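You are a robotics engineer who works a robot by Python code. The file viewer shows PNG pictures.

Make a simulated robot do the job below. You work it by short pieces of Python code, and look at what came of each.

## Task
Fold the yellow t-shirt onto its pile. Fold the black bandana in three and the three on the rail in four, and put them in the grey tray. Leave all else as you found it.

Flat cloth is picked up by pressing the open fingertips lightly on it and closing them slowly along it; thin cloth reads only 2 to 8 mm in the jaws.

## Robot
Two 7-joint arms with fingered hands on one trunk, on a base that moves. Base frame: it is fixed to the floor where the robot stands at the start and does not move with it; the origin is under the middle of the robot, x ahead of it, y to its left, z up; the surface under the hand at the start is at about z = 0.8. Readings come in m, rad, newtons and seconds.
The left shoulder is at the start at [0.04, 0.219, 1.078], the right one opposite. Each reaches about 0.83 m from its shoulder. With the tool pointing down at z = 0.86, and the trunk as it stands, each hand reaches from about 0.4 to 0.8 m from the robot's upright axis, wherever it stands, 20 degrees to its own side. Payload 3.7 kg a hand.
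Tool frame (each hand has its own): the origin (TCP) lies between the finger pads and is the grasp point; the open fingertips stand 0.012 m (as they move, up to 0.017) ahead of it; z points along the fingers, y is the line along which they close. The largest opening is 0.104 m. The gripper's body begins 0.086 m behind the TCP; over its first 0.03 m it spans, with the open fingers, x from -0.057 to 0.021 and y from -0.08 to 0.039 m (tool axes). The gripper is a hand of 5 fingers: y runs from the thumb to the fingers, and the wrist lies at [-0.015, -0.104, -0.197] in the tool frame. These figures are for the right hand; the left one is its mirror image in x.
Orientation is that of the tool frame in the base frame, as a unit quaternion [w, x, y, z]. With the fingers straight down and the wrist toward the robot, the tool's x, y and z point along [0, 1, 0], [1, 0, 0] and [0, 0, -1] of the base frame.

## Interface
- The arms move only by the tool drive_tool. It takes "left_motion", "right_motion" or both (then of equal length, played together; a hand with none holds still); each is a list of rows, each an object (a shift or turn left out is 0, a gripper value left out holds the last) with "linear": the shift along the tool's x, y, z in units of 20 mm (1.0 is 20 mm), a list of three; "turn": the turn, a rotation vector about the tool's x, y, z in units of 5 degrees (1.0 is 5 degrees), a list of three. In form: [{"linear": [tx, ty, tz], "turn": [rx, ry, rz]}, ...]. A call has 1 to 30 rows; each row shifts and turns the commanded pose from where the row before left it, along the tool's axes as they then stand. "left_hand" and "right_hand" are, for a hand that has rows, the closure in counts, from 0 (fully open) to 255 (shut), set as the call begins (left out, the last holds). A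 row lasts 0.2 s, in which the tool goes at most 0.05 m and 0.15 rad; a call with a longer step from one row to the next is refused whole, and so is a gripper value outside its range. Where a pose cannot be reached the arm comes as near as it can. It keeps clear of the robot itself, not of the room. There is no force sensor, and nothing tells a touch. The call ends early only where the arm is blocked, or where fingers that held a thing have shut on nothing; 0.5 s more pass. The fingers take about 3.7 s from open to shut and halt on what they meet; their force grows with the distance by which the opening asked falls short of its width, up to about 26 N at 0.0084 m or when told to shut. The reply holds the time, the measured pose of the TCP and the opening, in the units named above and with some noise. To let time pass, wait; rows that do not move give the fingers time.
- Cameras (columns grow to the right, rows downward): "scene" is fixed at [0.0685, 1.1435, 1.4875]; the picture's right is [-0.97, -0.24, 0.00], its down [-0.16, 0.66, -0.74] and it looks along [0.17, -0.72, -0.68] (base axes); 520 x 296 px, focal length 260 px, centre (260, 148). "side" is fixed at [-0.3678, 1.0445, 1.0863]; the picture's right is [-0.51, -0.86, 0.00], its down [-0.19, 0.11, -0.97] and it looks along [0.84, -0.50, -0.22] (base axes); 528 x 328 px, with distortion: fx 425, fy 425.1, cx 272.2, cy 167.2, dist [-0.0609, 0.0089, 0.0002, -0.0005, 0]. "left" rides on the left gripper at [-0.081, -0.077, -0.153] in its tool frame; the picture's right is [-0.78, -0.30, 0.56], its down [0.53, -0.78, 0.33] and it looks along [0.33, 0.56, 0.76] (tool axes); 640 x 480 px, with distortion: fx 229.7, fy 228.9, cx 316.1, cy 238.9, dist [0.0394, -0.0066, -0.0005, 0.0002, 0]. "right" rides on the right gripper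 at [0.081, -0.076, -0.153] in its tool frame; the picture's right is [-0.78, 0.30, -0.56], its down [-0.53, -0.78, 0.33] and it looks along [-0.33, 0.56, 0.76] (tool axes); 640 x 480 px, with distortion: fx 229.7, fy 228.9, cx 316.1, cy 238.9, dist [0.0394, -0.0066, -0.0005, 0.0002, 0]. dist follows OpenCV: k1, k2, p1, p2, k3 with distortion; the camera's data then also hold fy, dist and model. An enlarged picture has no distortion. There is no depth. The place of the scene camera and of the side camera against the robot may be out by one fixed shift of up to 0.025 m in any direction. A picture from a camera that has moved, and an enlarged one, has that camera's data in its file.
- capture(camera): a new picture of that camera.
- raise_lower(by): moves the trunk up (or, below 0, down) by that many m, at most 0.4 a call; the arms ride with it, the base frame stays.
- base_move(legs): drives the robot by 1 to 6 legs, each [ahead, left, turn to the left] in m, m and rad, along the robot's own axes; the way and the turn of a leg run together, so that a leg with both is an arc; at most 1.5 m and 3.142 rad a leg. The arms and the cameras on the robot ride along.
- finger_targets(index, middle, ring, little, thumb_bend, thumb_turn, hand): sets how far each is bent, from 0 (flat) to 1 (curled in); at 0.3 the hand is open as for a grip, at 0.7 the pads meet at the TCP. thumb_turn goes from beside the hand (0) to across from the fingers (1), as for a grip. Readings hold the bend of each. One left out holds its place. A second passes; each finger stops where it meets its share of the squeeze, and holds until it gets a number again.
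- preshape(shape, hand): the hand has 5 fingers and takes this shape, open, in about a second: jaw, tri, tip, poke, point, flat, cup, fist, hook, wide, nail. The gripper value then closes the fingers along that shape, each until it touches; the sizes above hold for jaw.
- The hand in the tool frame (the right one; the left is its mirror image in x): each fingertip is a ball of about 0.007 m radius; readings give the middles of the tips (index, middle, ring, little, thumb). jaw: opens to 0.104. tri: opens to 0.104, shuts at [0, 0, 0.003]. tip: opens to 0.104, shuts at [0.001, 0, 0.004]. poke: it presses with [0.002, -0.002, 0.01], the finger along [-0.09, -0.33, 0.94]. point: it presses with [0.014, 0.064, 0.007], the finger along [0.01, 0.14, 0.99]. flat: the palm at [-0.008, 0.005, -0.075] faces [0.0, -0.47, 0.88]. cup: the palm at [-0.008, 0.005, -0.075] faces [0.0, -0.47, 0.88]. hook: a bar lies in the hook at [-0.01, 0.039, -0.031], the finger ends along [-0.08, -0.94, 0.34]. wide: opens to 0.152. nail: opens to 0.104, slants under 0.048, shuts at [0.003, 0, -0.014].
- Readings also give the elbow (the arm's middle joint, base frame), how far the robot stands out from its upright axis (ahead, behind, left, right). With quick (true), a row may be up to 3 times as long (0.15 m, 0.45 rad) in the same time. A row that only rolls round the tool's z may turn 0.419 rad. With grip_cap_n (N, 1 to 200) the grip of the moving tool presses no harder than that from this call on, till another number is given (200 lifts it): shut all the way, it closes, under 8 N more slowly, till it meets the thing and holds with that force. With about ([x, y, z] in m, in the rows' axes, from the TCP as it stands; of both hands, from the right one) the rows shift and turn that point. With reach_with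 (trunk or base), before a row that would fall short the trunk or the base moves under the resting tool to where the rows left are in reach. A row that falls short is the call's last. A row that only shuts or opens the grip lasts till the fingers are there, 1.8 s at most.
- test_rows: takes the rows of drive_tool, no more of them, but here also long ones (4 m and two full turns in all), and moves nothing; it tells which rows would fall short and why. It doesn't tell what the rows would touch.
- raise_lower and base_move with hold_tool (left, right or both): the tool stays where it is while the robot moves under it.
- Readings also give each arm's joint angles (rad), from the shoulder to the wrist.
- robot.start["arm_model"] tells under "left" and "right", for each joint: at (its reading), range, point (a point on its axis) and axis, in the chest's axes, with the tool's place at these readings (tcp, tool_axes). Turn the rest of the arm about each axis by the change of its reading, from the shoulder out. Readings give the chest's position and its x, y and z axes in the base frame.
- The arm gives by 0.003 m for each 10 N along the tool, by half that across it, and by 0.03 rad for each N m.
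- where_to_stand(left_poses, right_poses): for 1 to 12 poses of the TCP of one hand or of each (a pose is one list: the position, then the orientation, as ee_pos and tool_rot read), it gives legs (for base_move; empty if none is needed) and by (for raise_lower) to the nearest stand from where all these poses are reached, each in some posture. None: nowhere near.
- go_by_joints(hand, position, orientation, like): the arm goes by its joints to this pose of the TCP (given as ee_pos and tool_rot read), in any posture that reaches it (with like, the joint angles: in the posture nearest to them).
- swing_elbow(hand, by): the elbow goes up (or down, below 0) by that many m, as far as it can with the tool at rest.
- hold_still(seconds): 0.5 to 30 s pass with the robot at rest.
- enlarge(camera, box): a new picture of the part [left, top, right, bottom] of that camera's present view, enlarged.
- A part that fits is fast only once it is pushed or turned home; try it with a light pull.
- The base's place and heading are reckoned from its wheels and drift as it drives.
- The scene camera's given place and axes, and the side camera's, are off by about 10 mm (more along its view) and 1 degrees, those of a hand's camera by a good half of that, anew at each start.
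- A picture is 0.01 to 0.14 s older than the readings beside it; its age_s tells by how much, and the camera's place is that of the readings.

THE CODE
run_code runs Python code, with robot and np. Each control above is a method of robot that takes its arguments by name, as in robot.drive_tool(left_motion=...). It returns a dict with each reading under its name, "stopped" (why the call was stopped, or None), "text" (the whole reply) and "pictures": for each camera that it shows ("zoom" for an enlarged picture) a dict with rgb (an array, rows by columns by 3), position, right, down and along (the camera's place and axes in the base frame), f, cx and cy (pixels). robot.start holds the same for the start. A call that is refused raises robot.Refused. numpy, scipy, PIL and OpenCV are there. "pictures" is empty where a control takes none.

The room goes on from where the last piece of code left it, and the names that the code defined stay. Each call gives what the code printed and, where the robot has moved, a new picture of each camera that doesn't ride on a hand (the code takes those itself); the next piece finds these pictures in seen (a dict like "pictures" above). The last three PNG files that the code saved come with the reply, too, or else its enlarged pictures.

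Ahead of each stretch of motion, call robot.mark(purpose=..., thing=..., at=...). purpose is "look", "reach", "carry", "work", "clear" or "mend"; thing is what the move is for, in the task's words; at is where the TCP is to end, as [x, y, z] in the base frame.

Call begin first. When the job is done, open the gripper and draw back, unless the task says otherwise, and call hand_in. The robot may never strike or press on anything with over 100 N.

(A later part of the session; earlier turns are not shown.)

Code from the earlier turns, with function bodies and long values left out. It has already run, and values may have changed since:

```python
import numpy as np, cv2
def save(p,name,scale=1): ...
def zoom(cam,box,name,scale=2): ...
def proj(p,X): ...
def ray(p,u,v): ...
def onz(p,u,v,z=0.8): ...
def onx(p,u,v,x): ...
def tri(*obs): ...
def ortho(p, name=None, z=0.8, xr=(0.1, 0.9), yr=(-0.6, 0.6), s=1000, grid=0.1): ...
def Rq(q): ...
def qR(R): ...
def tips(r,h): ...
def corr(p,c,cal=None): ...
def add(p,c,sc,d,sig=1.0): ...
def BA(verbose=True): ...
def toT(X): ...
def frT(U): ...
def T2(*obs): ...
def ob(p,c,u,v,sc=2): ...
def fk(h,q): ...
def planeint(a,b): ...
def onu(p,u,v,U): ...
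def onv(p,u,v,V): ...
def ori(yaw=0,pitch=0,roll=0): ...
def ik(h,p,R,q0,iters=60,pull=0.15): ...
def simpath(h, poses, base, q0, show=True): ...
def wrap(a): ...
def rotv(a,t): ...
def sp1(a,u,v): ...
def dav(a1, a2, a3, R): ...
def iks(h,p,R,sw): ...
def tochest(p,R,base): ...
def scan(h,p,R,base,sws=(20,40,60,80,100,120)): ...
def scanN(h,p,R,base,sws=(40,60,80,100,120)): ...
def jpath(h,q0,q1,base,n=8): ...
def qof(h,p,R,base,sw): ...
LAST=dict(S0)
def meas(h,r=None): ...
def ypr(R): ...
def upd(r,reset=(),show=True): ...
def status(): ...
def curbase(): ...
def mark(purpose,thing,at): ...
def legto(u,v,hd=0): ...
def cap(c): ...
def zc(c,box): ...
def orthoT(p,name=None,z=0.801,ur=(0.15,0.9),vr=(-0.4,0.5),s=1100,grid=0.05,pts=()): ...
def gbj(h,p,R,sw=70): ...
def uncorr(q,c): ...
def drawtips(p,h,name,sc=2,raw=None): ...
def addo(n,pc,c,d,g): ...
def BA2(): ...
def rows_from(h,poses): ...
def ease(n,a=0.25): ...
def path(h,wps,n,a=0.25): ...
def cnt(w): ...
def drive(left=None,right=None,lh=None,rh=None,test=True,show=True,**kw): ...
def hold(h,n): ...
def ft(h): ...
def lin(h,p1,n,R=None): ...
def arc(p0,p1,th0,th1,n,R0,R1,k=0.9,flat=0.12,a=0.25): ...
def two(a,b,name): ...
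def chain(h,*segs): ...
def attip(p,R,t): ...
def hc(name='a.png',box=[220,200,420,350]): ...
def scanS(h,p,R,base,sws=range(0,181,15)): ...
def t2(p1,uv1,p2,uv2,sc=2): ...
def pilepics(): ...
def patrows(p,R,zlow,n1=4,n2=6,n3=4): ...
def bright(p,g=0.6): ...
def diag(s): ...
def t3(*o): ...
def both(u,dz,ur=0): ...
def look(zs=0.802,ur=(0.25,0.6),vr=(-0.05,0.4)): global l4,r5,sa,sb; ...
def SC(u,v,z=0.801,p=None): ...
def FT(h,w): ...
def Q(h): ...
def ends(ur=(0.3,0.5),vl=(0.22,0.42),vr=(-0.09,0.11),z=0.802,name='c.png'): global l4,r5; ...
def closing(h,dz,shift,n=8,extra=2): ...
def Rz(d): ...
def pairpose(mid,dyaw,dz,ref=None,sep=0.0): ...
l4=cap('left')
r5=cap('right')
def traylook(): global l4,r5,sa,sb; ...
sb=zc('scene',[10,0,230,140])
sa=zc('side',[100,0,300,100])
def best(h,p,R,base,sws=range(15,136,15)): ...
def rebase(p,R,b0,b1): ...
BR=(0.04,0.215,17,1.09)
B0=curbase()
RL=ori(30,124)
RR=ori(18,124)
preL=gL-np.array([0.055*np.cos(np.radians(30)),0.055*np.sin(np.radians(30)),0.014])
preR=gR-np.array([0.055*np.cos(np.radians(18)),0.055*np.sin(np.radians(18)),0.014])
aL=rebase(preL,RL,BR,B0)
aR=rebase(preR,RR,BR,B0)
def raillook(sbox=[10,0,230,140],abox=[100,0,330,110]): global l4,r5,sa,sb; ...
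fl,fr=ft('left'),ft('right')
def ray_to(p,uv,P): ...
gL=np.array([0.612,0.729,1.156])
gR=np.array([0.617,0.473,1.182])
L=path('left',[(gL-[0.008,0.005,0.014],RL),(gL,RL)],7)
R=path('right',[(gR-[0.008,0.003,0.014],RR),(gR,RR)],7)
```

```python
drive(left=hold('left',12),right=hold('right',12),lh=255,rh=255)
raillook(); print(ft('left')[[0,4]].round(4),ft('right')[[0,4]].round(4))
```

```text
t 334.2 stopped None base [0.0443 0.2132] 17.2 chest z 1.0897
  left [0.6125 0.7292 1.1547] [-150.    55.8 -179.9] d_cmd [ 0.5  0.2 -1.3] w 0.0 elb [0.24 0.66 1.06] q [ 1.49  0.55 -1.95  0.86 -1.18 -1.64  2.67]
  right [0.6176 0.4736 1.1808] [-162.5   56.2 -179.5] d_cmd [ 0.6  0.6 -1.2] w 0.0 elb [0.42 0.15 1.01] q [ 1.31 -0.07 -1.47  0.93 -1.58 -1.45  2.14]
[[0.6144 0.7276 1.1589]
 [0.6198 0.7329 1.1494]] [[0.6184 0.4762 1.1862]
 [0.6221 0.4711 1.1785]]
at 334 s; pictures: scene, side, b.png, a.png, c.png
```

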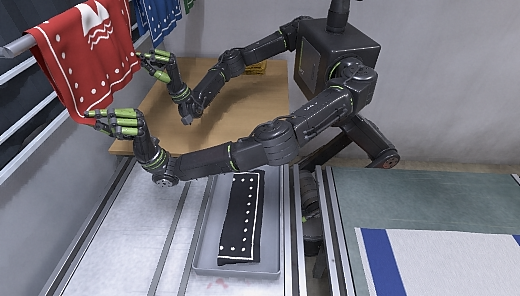

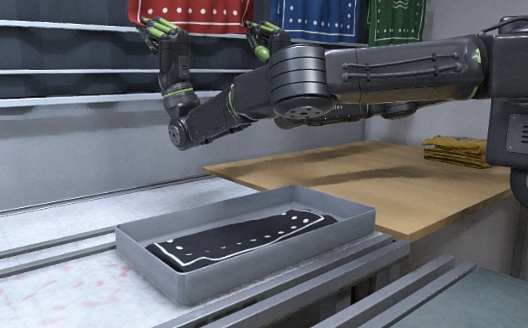

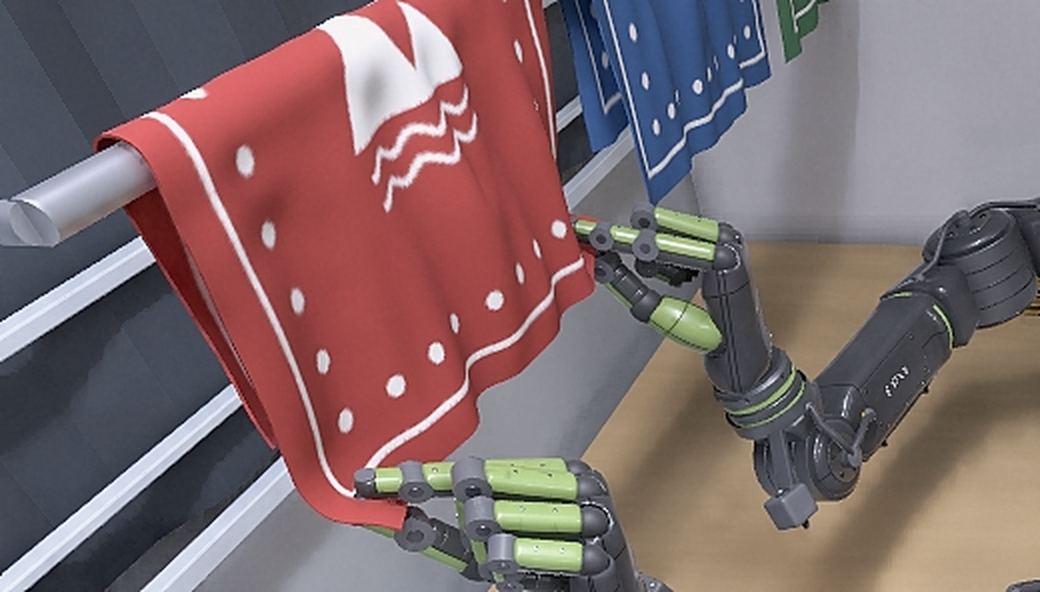

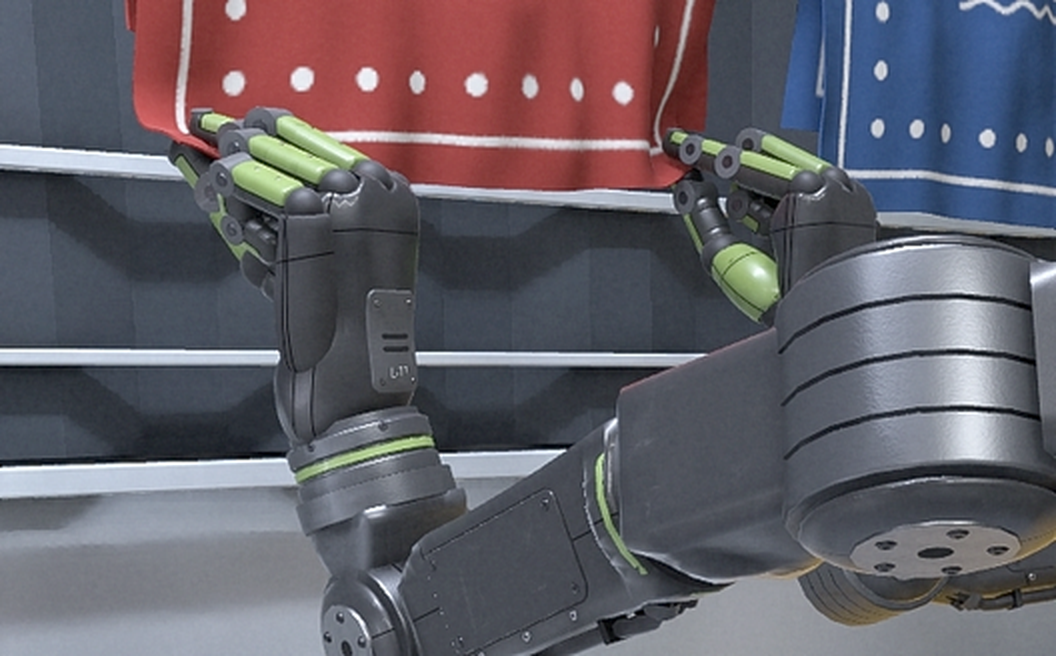

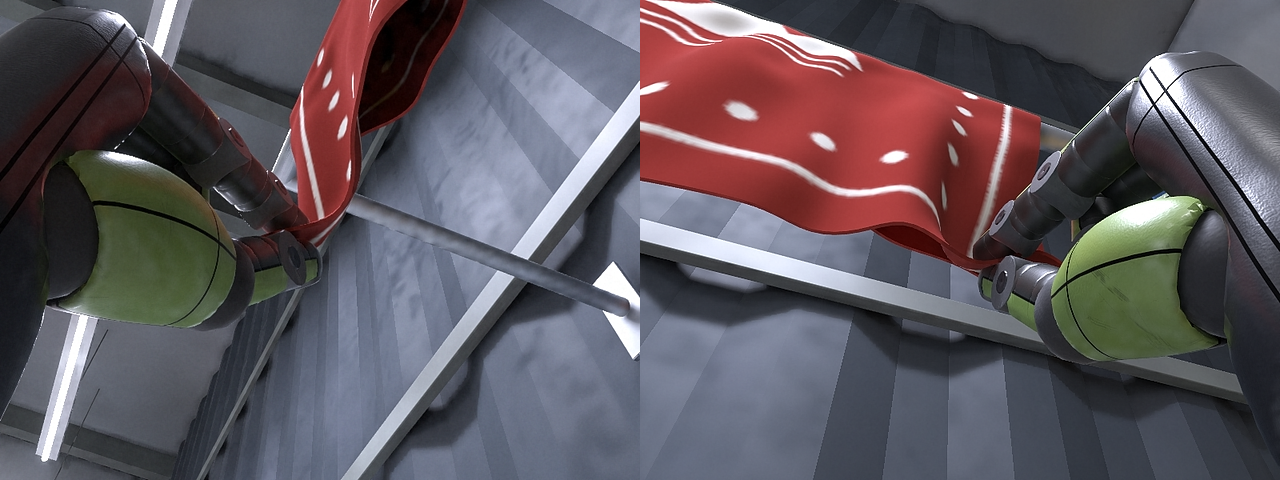

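```python
DZ=0.016  # right told z minus left told z for the same true height
L=path('left',[([0.535,0.722,1.235],ori(22,108)),([0.485,0.712,1.36],ori(16,88)),([0.42,0.70,1.49],ori(12,70))],22)
R=path('right',[([0.538,0.460,1.235+DZ],ori(22,108)),([0.495,0.447,1.36+DZ],ori(25,88)),([0.445,0.434,1.49+DZ],ori(28,70))],22)
print([round(float(np.linalg.norm(l[0]-r[0]+[0,0,DZ])),3) for l,r in zip(L,R)])
ql=simpath('left',L[3::3],curbase(),Q('left')); qr=simpath('right',R[3::3],curbase(),Q('right'))
BF=(-0.02,0.2,0,1.09)
print(rebase(*L[-1],curbase(),BF)[0],rebase(*R[-1],curbase(),BF)[0])
ql=simpath('left',[(np.array([0.47,0.44,1.33]),ori(-5,55)),(np.array([0.45,0.33,1.14]),ori(-5,38))],BF,ql); qr=simpath('right',[(np.array([0.44,0.175,1.346]),ori(8,55)),(np.array([0.45,0.06,1.156]),ori(5,38))],BF,qr)
print(robot.test_rows(left_motion=rows_from('left',L),right_motion=rows_from('right',R))['text'][:100])
```

```text
[0.257, 0.257, 0.258, 0.259, 0.26, 0.261, 0.262, 0.263, 0.263, 0.264, 0.264, 0.265, 0.265, 0.265, 0.266, 0.266, 0.266, 0.267, 0.267, 0.267, 0.267, 0.267]
left [0.576 0.726 1.186] err 0.000 q [ 1.58  0.81 -1.89  1.3  -1.22 -1.5   2.53] elb [0.18 0.71 1.09] wr [0.45 0.68 1.  ]
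left [0.536 0.722 1.233] err 0.000 q [ 1.72  1.05 -1.84  1.65 -1.12 -1.24  2.43] elb [0.1  0.74 1.11] wr [0.39 0.68 1.07]
left [0.51  0.717 1.292] err 0.000 q [ 1.91  1.2  -1.77  1.84 -0.85 -0.92  2.25] elb [0.05 0.75 1.13] wr [0.34 0.67 1.16]
left [0.487 0.712 1.354] err 0.000 q [ 2.17  1.25 -1.75  1.86 -0.33 -0.63  1.9 ] elb [0.03 0.75 1.16] wr [0.29 0.67 1.25]
left [0.46  0.707 1.414] err 0.000 q [ 2.51  1.21 -1.86  1.78  0.37 -0.52  1.38] elb [0.01 0.74 1.19] wr [0.25 0.67 1.34]
left [0.434 0.703 1.464] err 0.000 q [ 2.7   1.13 -1.89  1.62  1.01 -0.56  0.86] elb [0.   0.72 1.23] wr [0.22 0.67 1.42]
left [0.42 0.7  1.49] err 0.000 q [ 2.74  1.07 -1.84  1.51  1.27 -0.65  0.62] elb [0.   0.71 1.25] wr [0.2  0.67 1.46]
right [0.578 0.467 1.208] err 0.000 q [ 1.3   0.03 -1.41  1.31 -1.45 -1.34  1.87] elb [0.44 0.12 1.01] wr [0.46 0.41 1.02]
right [0.538 0.46  1.25 ] err 0.000 q [ 1.32  0.07 -1.29  1.62 -1.18 -1.25  1.55] elb [0.44 0.11 1.02] wr [0.4  0.39 1.09]
right [0.516 0.454 1.307] err 0.000 q [ 1.41  0.03 -1.13  1.77 -0.83 -1.25  1.24] elb [0.44 0.12 1.05] wr [0.36 0.37 1.17]
right [0.497 0.448 1.369] err 0.000 q [ 1.57 -0.04 -0.97  1.77 -0.47 -1.34  1.  ] elb [0.44 0.14 1.1 ] wr [0.32 0.35 1.27]
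right [0.475 0.442 1.429] err 0.000 q [ 1.78 -0.1  -0.82  1.67 -0.18 -1.45  0.86] elb [0.42 0.15 1.17] wr [0.29 0.33 1.36]
right [0.456 0.437 1.479] err 0.000 q [ 1.98 -0.15 -0.72  1.49  0.04 -1.51  0.78] elb [0.4  0.16 1.23] wr [0.27 0.32 1.43]
right [0.445 0.434 1.506] err 0.000 q [ 2.1  -0.17 -0.68  1.36  0.15 -1.52  0.75] elb [0.38 0.16 1.26] wr [0.26 0.32 1.48]
[0.481761   0.54936163 1.4903    ] [0.42692367 0.28787766 1.5063    ]
left [0.47 0.44 1.33] err 0.000 q [ 2.52  1.11 -1.69  2.02  1.   -1.02  1.06] elb [0.11 0.69 1.22] wr [0.25 0.47 1.36]
left [0.45 0.33 1.14] err 0.000 q [ 2.28  0.88 -1.75  2.35  0.84 -1.32  1.54] elb [0.19 0.65 1.23] wr [0.25 0.36 1.23]
right [0.44  0.175 1.346] err 0.000 q [ 1.79  0.16 -0.69  1.93  0.37 -1.86  0.81] elb [ 0.32 -0.06  1.17] wr [0.22 0.13 1.37]
right [0.45  0.06  1.156] err 0.000 q [ 1.43  0.65 -0.72  2.32  0.64 -1.82  0.98] elb [ 0.28 -0.2   1.07] wr [0.25 0.03 1.25]
every row is in reach
left fingertips at the last pose, as now bent (base frame): [[0.308, 0.758, 1.
at 334 s; pictures: scene, side
```

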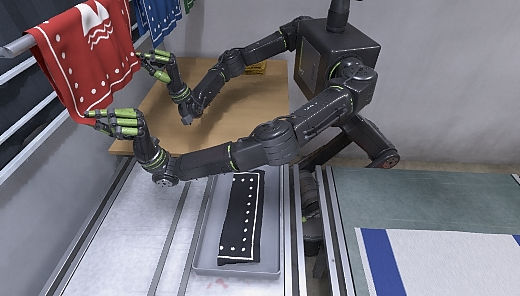

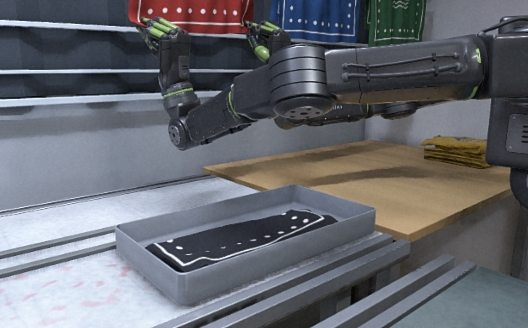

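```python
mark('carry','red bandana',[0.45,0.33,1.14])
L=path('left',[([0.535,0.722,1.235],ori(24,108)),([0.485,0.712,1.36],ori(20,88)),([0.40,0.70,1.50],ori(18,70))],24)
R=path('right',[([0.538,0.460,1.235+DZ],ori(22,108)),([0.495,0.447,1.36+DZ],ori(25,88)),([0.42,0.434,1.50+DZ],ori(26,70))],24)
drive(left=L,right=R)
l4=cap('left'); r5=cap('right'); two(l4,r5,'c.png')
```

```text
t 339.9 stopped None base [0.0443 0.2132] 17.2 chest z 1.09
  left [0.4004 0.7001 1.4992] [17.7 70.   0.3] d_cmd [ 0.4  0.1 -0.8] w 0.0 elb [0.02 0.72 1.24] q [ 2.65  1.06 -1.63  1.55  1.09 -0.85  0.68]
  right [0.4199 0.4336 1.5155] [25.7 70.1  0.6] d_cmd [-0.1 -0.4 -0.5] w 0.0 elb [0.34 0.1  1.32] q [ 2.37 -0.02 -1.03  1.34  0.49 -1.49  1.04]
at 341 s; pictures: scene, side, c.png
```

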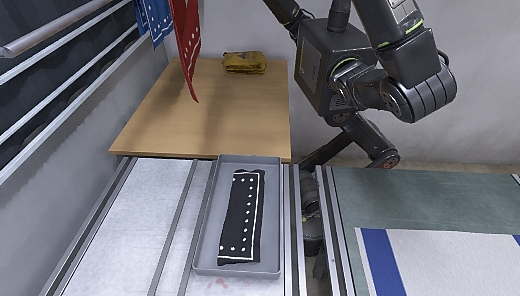

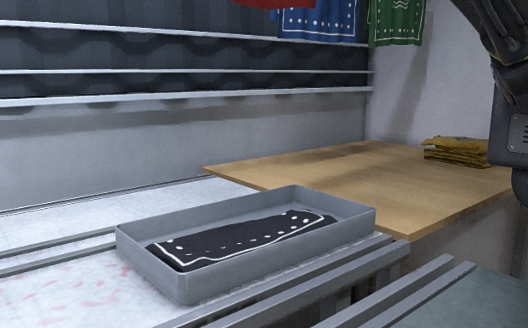

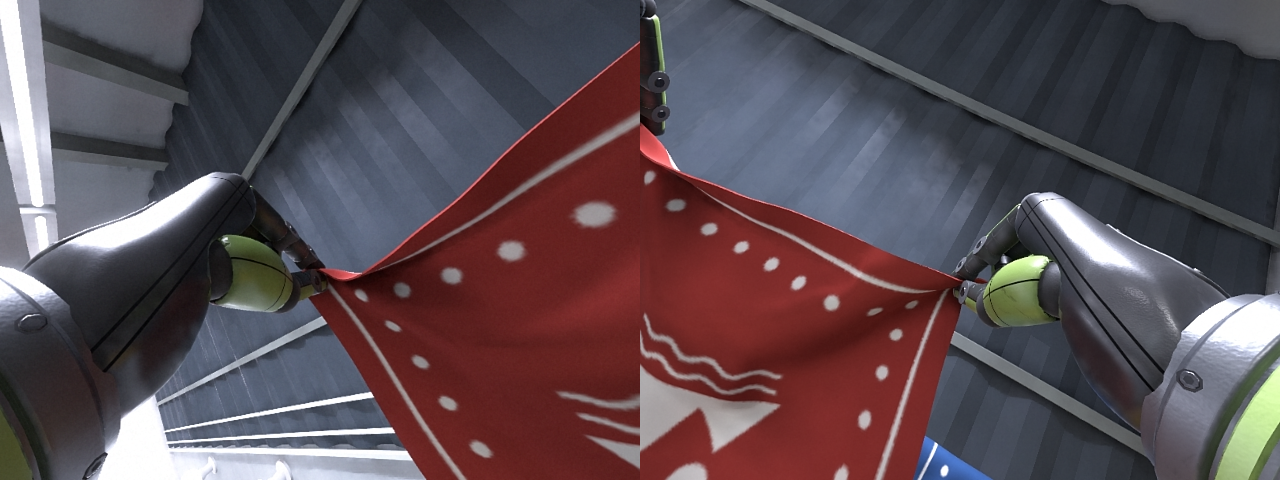

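```python
upd(robot.base_move(legs=[legto(*BF[:3])]),('left','right'))
W=0.272; VC=0.225
L=path('left',[([0.455,0.45,1.33],ori(8,55)),([0.448,VC+W/2,1.125],ori(3,40))],22)
R=path('right',[([0.428,0.182,1.33+DZ],ori(14,55)),([0.448,VC-W/2,1.125+DZ],ori(10,40))],22)
print([round(float(np.linalg.norm(l[0]-r[0]+[0,0,DZ])),3) for l,r in zip(L,R)])
ql=simpath('left',L[6::5],curbase(),Q('left')); qr=simpath('right',R[6::5],curbase(),Q('right'))
```

```text
t 345.7 stopped None base [-0.0191  0.2039] -0.2 chest z 1.0899
  left [0.4631 0.5594 1.4995] [ 0.4 70.   0.4] d_cmd [0. 0. 0.] w 0.0 elb [0.1  0.69 1.24] q [ 2.65  1.06 -1.63  1.55  1.09 -0.85  0.68]
  right [0.403  0.298  1.5155] [ 8.4 70.1  0.6] d_cmd [0. 0. 0.] w 0.0 elb [0.23 0.01 1.32] q [ 2.37 -0.02 -1.03  1.34  0.49 -1.49  1.04]
[0.268, 0.268, 0.268, 0.268, 0.268, 0.268, 0.268, 0.268, 0.268, 0.269, 0.269, 0.269, 0.269, 0.27, 0.27, 0.27, 0.271, 0.271, 0.271, 0.272, 0.272, 0.272]
left [0.458 0.492 1.402] err 0.000 q [ 2.54  1.07 -1.57  1.9   0.92 -1.17  0.99] elb [0.11 0.69 1.23] wr [0.23 0.49 1.41]
left [0.454 0.434 1.299] err 0.000 q [ 2.42  1.01 -1.57  2.15  0.86 -1.41  1.24] elb [0.14 0.68 1.23] wr [0.23 0.42 1.34]
left [0.45  0.386 1.191] err 0.000 q [ 2.29  0.95 -1.65  2.33  0.81 -1.49  1.48] elb [0.17 0.67 1.22] wr [0.24 0.38 1.26]
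left [0.448 0.361 1.125] err 0.000 q [ 2.2   0.89 -1.73  2.4   0.74 -1.51  1.61] elb [0.19 0.65 1.22] wr [0.24 0.37 1.21]
right [0.418 0.227 1.419] err 0.000 q [ 2.19  0.26 -1.02  1.74  0.64 -1.58  1.1 ] elb [ 0.26 -0.08  1.28] wr [0.2  0.17 1.42]
right [0.431 0.166 1.317] err 0.000 q [ 2.02  0.51 -1.04  2.04  0.76 -1.57  1.16] elb [ 0.27 -0.16  1.22] wr [0.22 0.1  1.35]
right [0.442 0.115 1.208] err 0.000 q [ 1.87  0.73 -1.13  2.26  0.77 -1.53  1.24] elb [ 0.25 -0.22  1.17] wr [0.24 0.06 1.27]
right [0.448 0.089 1.141] err 0.000 q [ 1.76  0.84 -1.2   2.35  0.73 -1.48  1.28] elb [ 0.23 -0.24  1.14] wr [0.25 0.04 1.22]
at 346 s; pictures: scene, side
```

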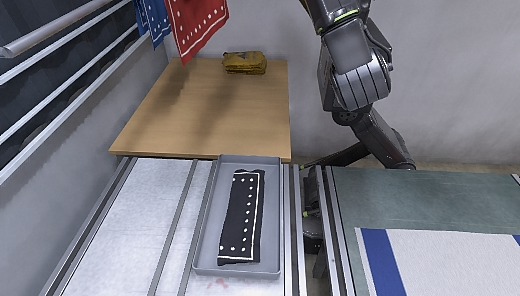

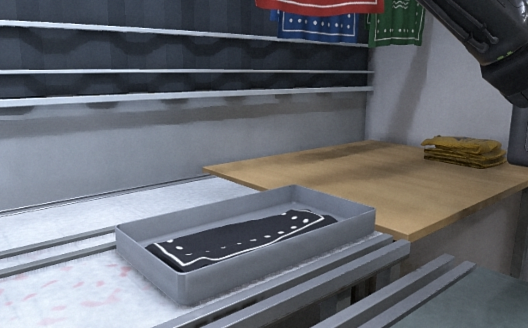

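```python
drive(left=L,right=R); print(LAST['stands out'])
def hanglook():
    global sa,sb
    sa=zc('side',[250,20,500,210]); save(bright(sa,0.8),'a.png',2); sb=zc('scene',[150,20,330,160]); save(bright(sb,0.8),'b.png',2)
hanglook()
```

```text
t 355.2 stopped None base [-0.0192  0.2039] -0.2 chest z 1.0894
  left [0.4492 0.3606 1.1247] [ 3.2 40.1 -0. ] d_cmd [ 1.2 -0.4 -0.3] w 0.0 elb [0.18 0.65 1.23] q [ 2.31  0.87 -1.83  2.4   0.76 -1.47  1.67]
  right [0.4484 0.09   1.1403] [10.1 40.   0.3] d_cmd [ 0.4  1.  -0.7] w 0.0 elb [ 0.25 -0.23  1.11] q [ 1.6   0.79 -1.01  2.35  0.69 -1.57  1.18]
[0.49, 0.39, 0.52, 0.51]
at 357 s; pictures: scene, side, a.png, b.png
```

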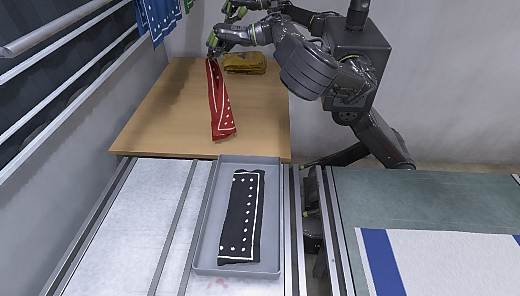

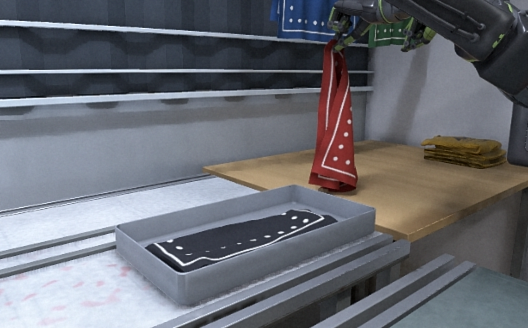

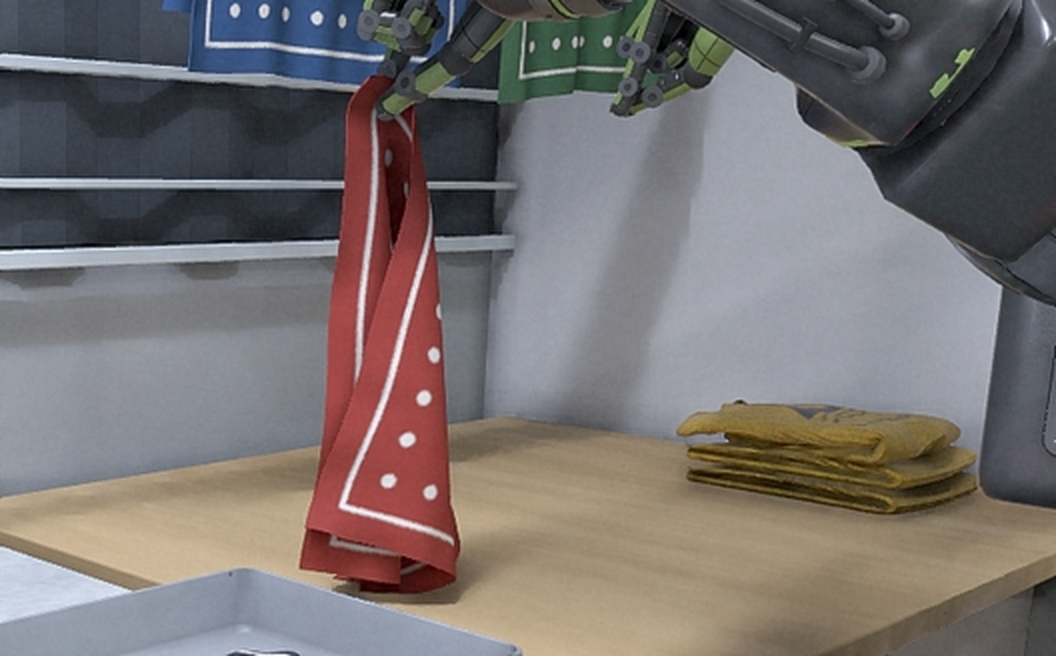

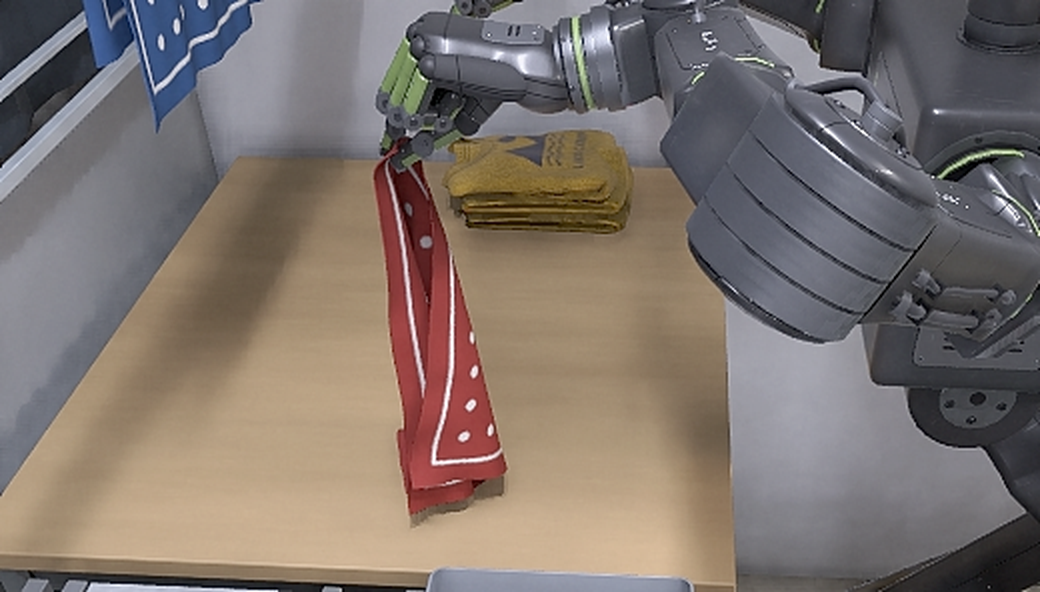

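```python
l4=cap('left'); r5=cap('right'); two(l4,r5,'c.png')
sa=zc('side',[290,120,390,200]); save(bright(sa,0.7),'a.png',2); sb=zc('scene',[195,95,255,148]); save(bright(sb,0.7),'b.png',2)
print(ft('left')[[0,4]].round(4),ft('right')[[0,4]].round(4),LAST['right_bend'],LAST['left_bend'])
```

```text
[[0.4532 0.3586 1.1227]
 [0.446  0.3627 1.118 ]] [[0.4474 0.0963 1.1373]
 [0.4476 0.0833 1.1397]] [0.71, 0.97, 0.99, 1.0, 0.74, 1.0] [0.7, 1.0, 1.0, 1.0, 0.7, 1.0]
at 357 s; pictures: c.png, a.png, b.png
```

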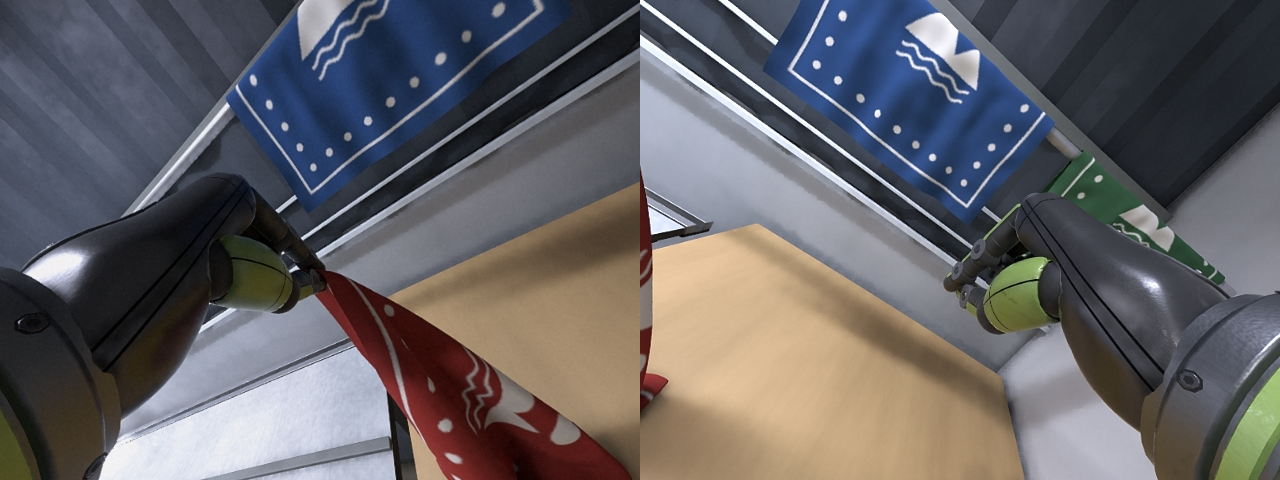

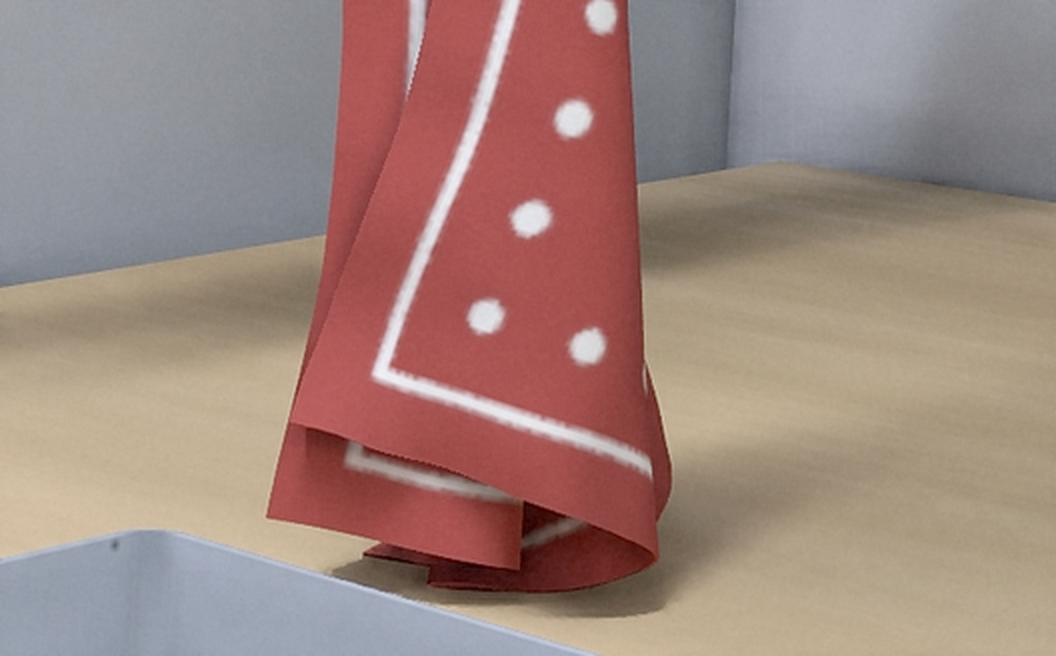

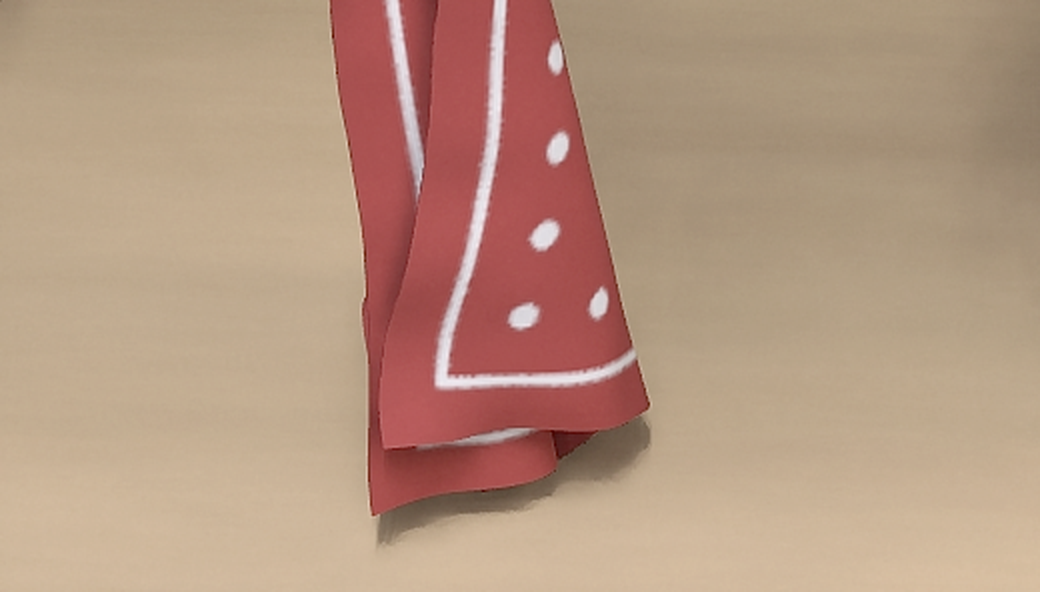

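```python
for n,s,d in [('A',(385,447),(291,424)),('A line',(440,383),(378,376)),('A dot',(524,316),(485,316)),('dot side',(598,303),(587,346)),('dot hem',(544,235),(531,218)),('dot hem2',(557,148),(573,119)),('B',(373,515),(267,517))]: print(n,t2(sb,s,sa,d))
def tooltips(h):
    p,R=meas(h); return ((ft(h)-p)@R).round(4)
print(tooltips('left')[[0,4]],tooltips('right')[[0,4]])
def Ryz(y,z):
    z=np.array(z,float); z/=np.linalg.norm(z); y=np.array(y,float); y-=z*(y@z); y/=np.linalg.norm(y); return np.c_[np.cross(y,z),y,z]
b_=curbase()
for yaw,pit in [(-90,40),(-90,60),(-110,50),(-70,50)]:
    print(yaw,pit,[best('left',p,ori(yaw,pit),b_) for p in ([0.45,0.30,1.27],[0.42,0.26,1.27],[0.48,0.26,1.27])])
for yaw in (0,25,50):
    print(yaw,[best('right',[0.47,0.24,0.99],ori(yaw,0,roll),b_) for roll in (45,70,90,110)])
```

```text
A (array([0.4726, 0.3991, 0.85  ]), [0.0004, 0.0004])
A line (array([0.4559, 0.3822, 0.8643]), [0.0003, 0.0003])
A dot (array([0.4281, 0.3702, 0.8843]), [0.0003, 0.0003])
dot side (array([0.4069, 0.3524, 0.877 ]), [0.0002, 0.0002])
dot hem (array([0.4204, 0.3621, 0.9116]), [0.0001, 0.0001])
dot hem2 (array([0.4156, 0.3521, 0.9384]), [0.0002, 0.0002])
B (array([0.4796, 0.4009, 0.8216]), [0.0001, 0.0001])
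[[-0.0022  0.0017  0.004 ]
 [ 0.0023 -0.0067  0.0031]] [[ 0.0064 -0.0018  0.0024]
 [-0.0064 -0.0019 -0.0008]]
-90 40 ['D0.53 m0.57@45', 'D0.50 m0.65@45', 'D0.55 m0.57@45']
-90 60 ['D0.50 m0.61@30', 'D0.46 m0.71@30', 'D0.52 m0.67@30']
-110 50 ['D0.57 m0.31@120', 'D0.54 m0.40@30', 'D0.60 m0.27@120']
-70 50 ['D0.44 m0.86@45', 'D0.41 m0.72@60', 'D0.46 m0.96@45']
0 ['D0.37 m0.53@105', 'D0.36 m0.49@90', 'D0.37 m0.55@105', 'D0.40 m0.67@90']
25 ['D0.43 m0.80@90', 'D0.44 m0.87@60', 'D0.46 m0.85@45', 'D0.47 m0.67@30']
50 ['D0.51 m0.75@60', 'D0.54 m0.65@45', 'D0.55 m0.56@30', 'D0.56 m0.53@30']
at 357 s; pictures: none, as the robot has not moved
```

```python
L=path('left',[([0.44,0.345,1.21],ori(-25,40)),([0.425,0.30,1.275],ori(-105,38))],26)
R=path('right',[([0.45,0.07,1.07],ori(12,20,40)),([0.45,0.10,1.0],ori(12,0,80))],26)
ql=simpath('left',L[5::5],curbase(),Q('left')); qr=simpath('right',R[5::5],curbase(),Q('right'))
print(robot.test_rows(left_motion=rows_from('left',L),right_motion=rows_from('right',R))['text'][:100])
```

```text
left [0.443 0.351 1.188] err 0.000 q [ 2.39  1.06 -1.74  2.28  1.03 -1.04  1.24] elb [0.14 0.69 1.21] wr [0.25 0.42 1.27]
left [0.436 0.336 1.231] err 0.000 q [ 2.35  1.13 -1.68  2.02  1.71 -0.67  0.42] elb [0.13 0.7  1.2 ] wr [0.29 0.48 1.32]
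left [0.431 0.322 1.258] err 0.000 q [ 2.08  1.02 -1.4   1.67  2.42 -0.87 -0.41] elb [0.18 0.68 1.18] wr [0.36 0.52 1.35]
left [0.427 0.308 1.273] err 0.000 q [ 1.88  0.75 -1.13  1.27  2.61 -1.33 -0.73] elb [0.25 0.62 1.18] wr [0.45 0.51 1.36]
left [0.425 0.3   1.275] err 0.000 q [ 1.84  0.56 -0.99  1.01  2.62 -1.61 -0.83] elb [0.28 0.57 1.17] wr [0.49 0.49 1.37]
right [0.449 0.078 1.117] err 0.000 q [ 1.46  0.94 -0.91  2.31  0.9  -1.29  1.17] elb [ 0.21 -0.27  1.08] wr [ 0.27 -0.01  1.22]
right [0.45  0.071 1.084] err 0.000 q [ 1.27  1.09 -0.84  2.18  1.25 -0.93  1.02] elb [ 0.17 -0.29  1.05] wr [ 0.31 -0.08  1.19]
right [0.45  0.073 1.051] err 0.000 q [ 1.08  1.13 -0.82  2.05  1.64 -0.7   0.81] elb [ 0.15 -0.3   1.03] wr [ 0.35 -0.11  1.13]
right [0.45  0.087 1.018] err 0.000 q [ 0.87  1.07 -0.78  1.95  1.97 -0.59  0.64] elb [ 0.15 -0.29  0.99] wr [ 0.38 -0.12  1.06]
right [0.45 0.1  1.  ] err 0.000 q [ 0.74  0.99 -0.73  1.89  2.13 -0.58  0.56] elb [ 0.15 -0.28  0.96] wr [ 0.39 -0.11  1.02]
every row is in reach
left fingertips at the last pose, as now bent (base frame): [[0.37, 0.36, 1.27
at 357 s; pictures: scene, side
```

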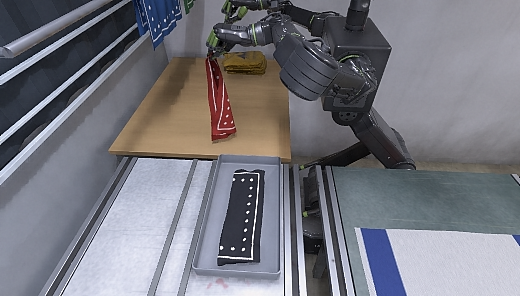

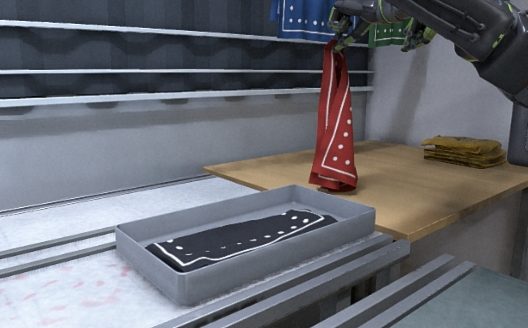

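```python
L=path('left',[([0.435,0.368,1.21],ori(-25,40)),([0.41,0.375,1.275],ori(-100,38))],26)
R=path('right',[([0.45,0.15,1.06],ori(14,24,32)),([0.45,0.21,1.0],ori(14,0,80))],26)
ql=simpath('left',L[5::5],curbase(),Q('left')); qr=simpath('right',R[5::5],curbase(),Q('right'))
print(robot.test_rows(left_motion=rows_from('left',L),right_motion=rows_from('right',R))['text'][:100])
```

```text
left [0.44  0.366 1.186] err 0.000 q [ 2.39  1.11 -1.75  2.29  1.03 -1.04  1.21] elb [0.13 0.69 1.2 ] wr [0.24 0.43 1.27]
left [0.43  0.37  1.229] err 0.000 q [ 2.37  1.22 -1.68  2.03  1.76 -0.71  0.35] elb [0.11 0.71 1.18] wr [0.28 0.51 1.31]
left [0.421 0.373 1.257] err 0.000 q [ 2.15  1.14 -1.46  1.69  2.46 -0.93 -0.44] elb [0.14 0.7  1.18] wr [0.34 0.56 1.34]
left [0.413 0.375 1.273] err 0.000 q [ 1.95  0.93 -1.21  1.31  2.69 -1.37 -0.76] elb [0.21 0.66 1.17] wr [0.42 0.58 1.36]
left [0.41  0.375 1.275] err 0.000 q [ 1.88  0.77 -1.08  1.08  2.71 -1.63 -0.83] elb [0.25 0.63 1.17] wr [0.46 0.57 1.37]
right [0.449 0.116 1.103] err 0.000 q [ 1.46  0.82 -0.97  2.31  0.79 -1.35  1.23] elb [ 0.24 -0.24  1.08] wr [0.27 0.02 1.2 ]
right [0.45  0.149 1.061] err 0.000 q [ 1.27  0.86 -0.93  2.2   1.   -1.01  1.17] elb [ 0.23 -0.25  1.04] wr [ 0.32 -0.    1.16]
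right [0.45  0.176 1.031] err 0.000 q [ 1.1   0.84 -0.91  2.09  1.16 -0.77  1.2 ] elb [ 0.22 -0.24  1.  ] wr [ 0.36 -0.01  1.11]
right [0.45  0.199 1.008] err 0.000 q [ 0.95  0.78 -0.91  1.98  1.42 -0.57  1.1 ] elb [ 0.22 -0.23  0.96] wr [ 0.38 -0.01  1.05]
right [0.45 0.21 1.  ] err 0.000 q [ 0.87  0.73 -0.89  1.91  1.64 -0.5   0.98] elb [ 0.21 -0.22  0.94] wr [ 0.4  -0.01  1.02]
every row is in reach
left fingertips at the last pose, as now bent (base frame): [[0.344, 0.431, 1.
at 357 s; pictures: scene, side
```

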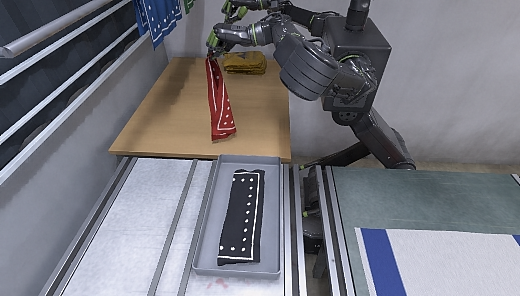

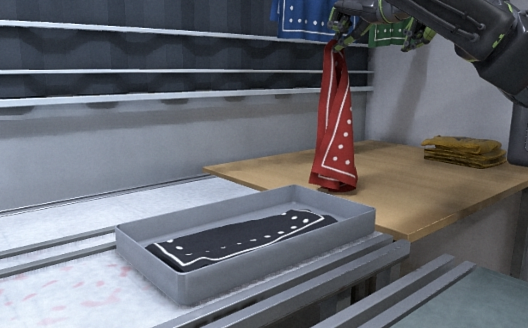

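```python
mark('mend','red bandana',[0.45,0.33,1.0])
upd(robot.preshape(shape='tri',hand='right'),show=False)
drive(left=L,right=R,rh=cnt(0.04)); print(LAST['stands out'])
sa=zc('side',[250,0,450,210]); save(bright(sa,0.7),'a.png',2); sb=zc('scene',[160,10,290,150]); save(bright(sb,0.7),'b.png',2)
r5=cap('right'); save(bright(r5,0.7),'c.png',1.6); print(tooltips('right'))
```

```text
t 364.8 stopped None base [-0.0192  0.2039] -0.2 chest z 1.09
  left [0.4114 0.3749 1.2747] [-99.9  37.8   0. ] d_cmd [ 1.4 -0.1 -0.3] w 0.0 elb [0.25 0.62 1.16] q [ 1.82  0.73 -0.93  1.09  2.61 -1.66 -0.77]
  right [0.4504 0.2115 0.9995] [14.2  0.1 80.1] d_cmd [ 0.4  1.5 -0.5] w 0.04 elb [ 0.21 -0.22  0.94] q [ 0.85  0.73 -0.87  1.91  1.64 -0.51  0.97]
[0.54, 0.38, 0.49, 0.5]
[[ 0.0077  0.0267  0.0043]
 [-0.0087  0.0269  0.004 ]
 [-0.0256 -0.0067 -0.0563]
 [-0.0373 -0.0074 -0.0617]
 [-0.0003 -0.0268  0.003 ]]
at 365 s; pictures: scene, side, a.png, b.png, c.png
```

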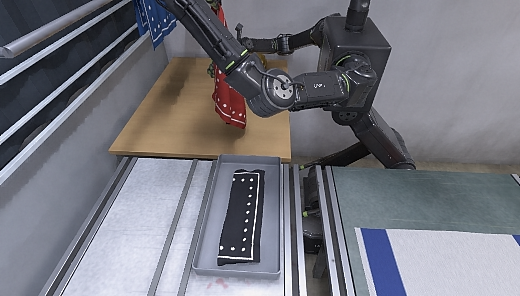

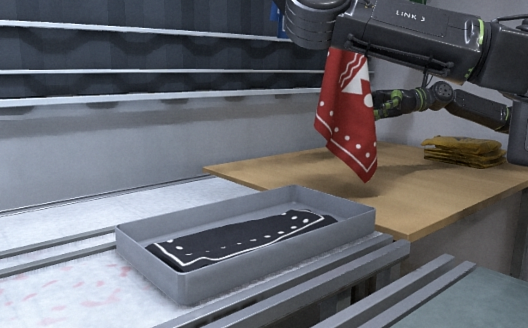

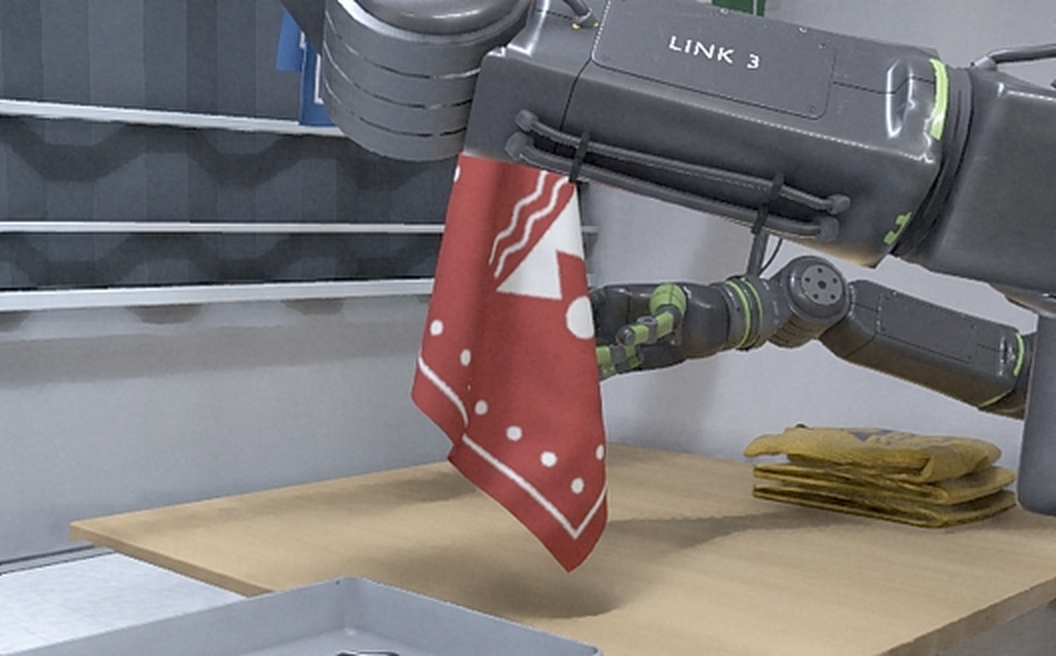

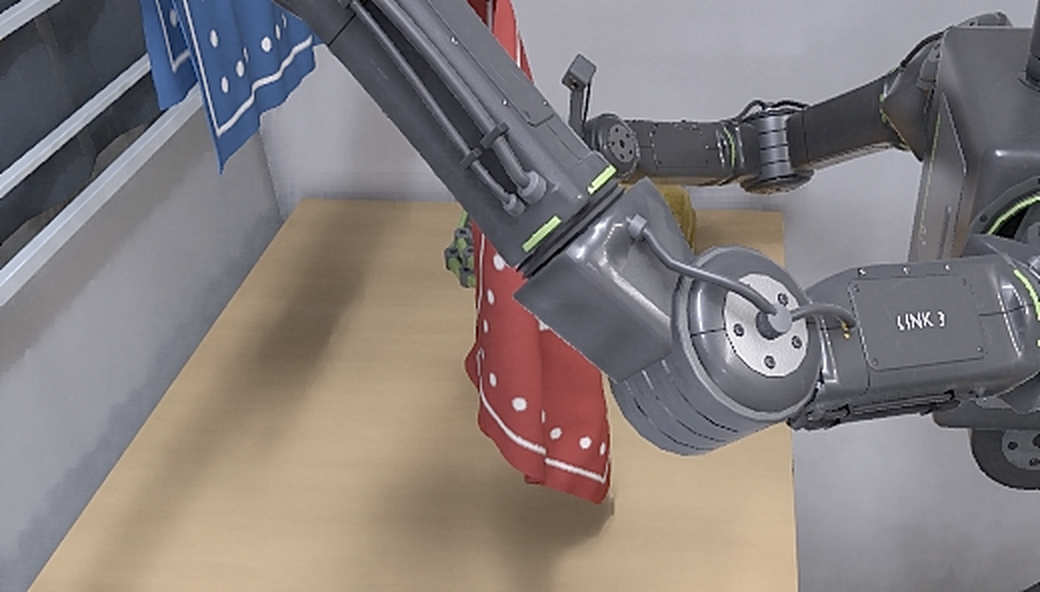

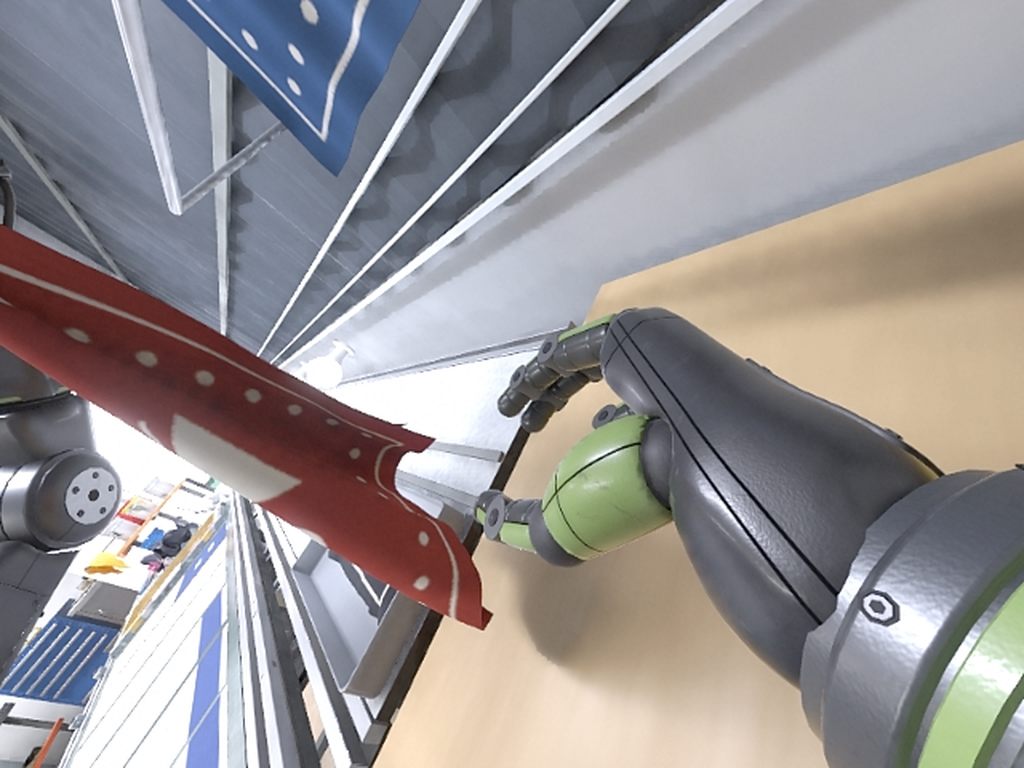

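```python
upd(robot.hold_still(seconds=3),show=False)
def airlook(abox=[270,30,430,200],sbox=[180,30,280,140],rbox=[20,130,360,420]):
    global sa,sb,r5,l4
    sa=zc('side',abox); r5=zc('right',rbox); sb=zc('scene',sbox); l4=cap('left')
    two(bright(sa,0.7),bright(sb,0.7),'a.png'); save(bright(r5,0.7),'b.png',2); save(bright(l4,0.7),'c.png',1.5)
airlook()
```

```text
at 368 s; pictures: scene, side, a.png, b.png, c.png
```

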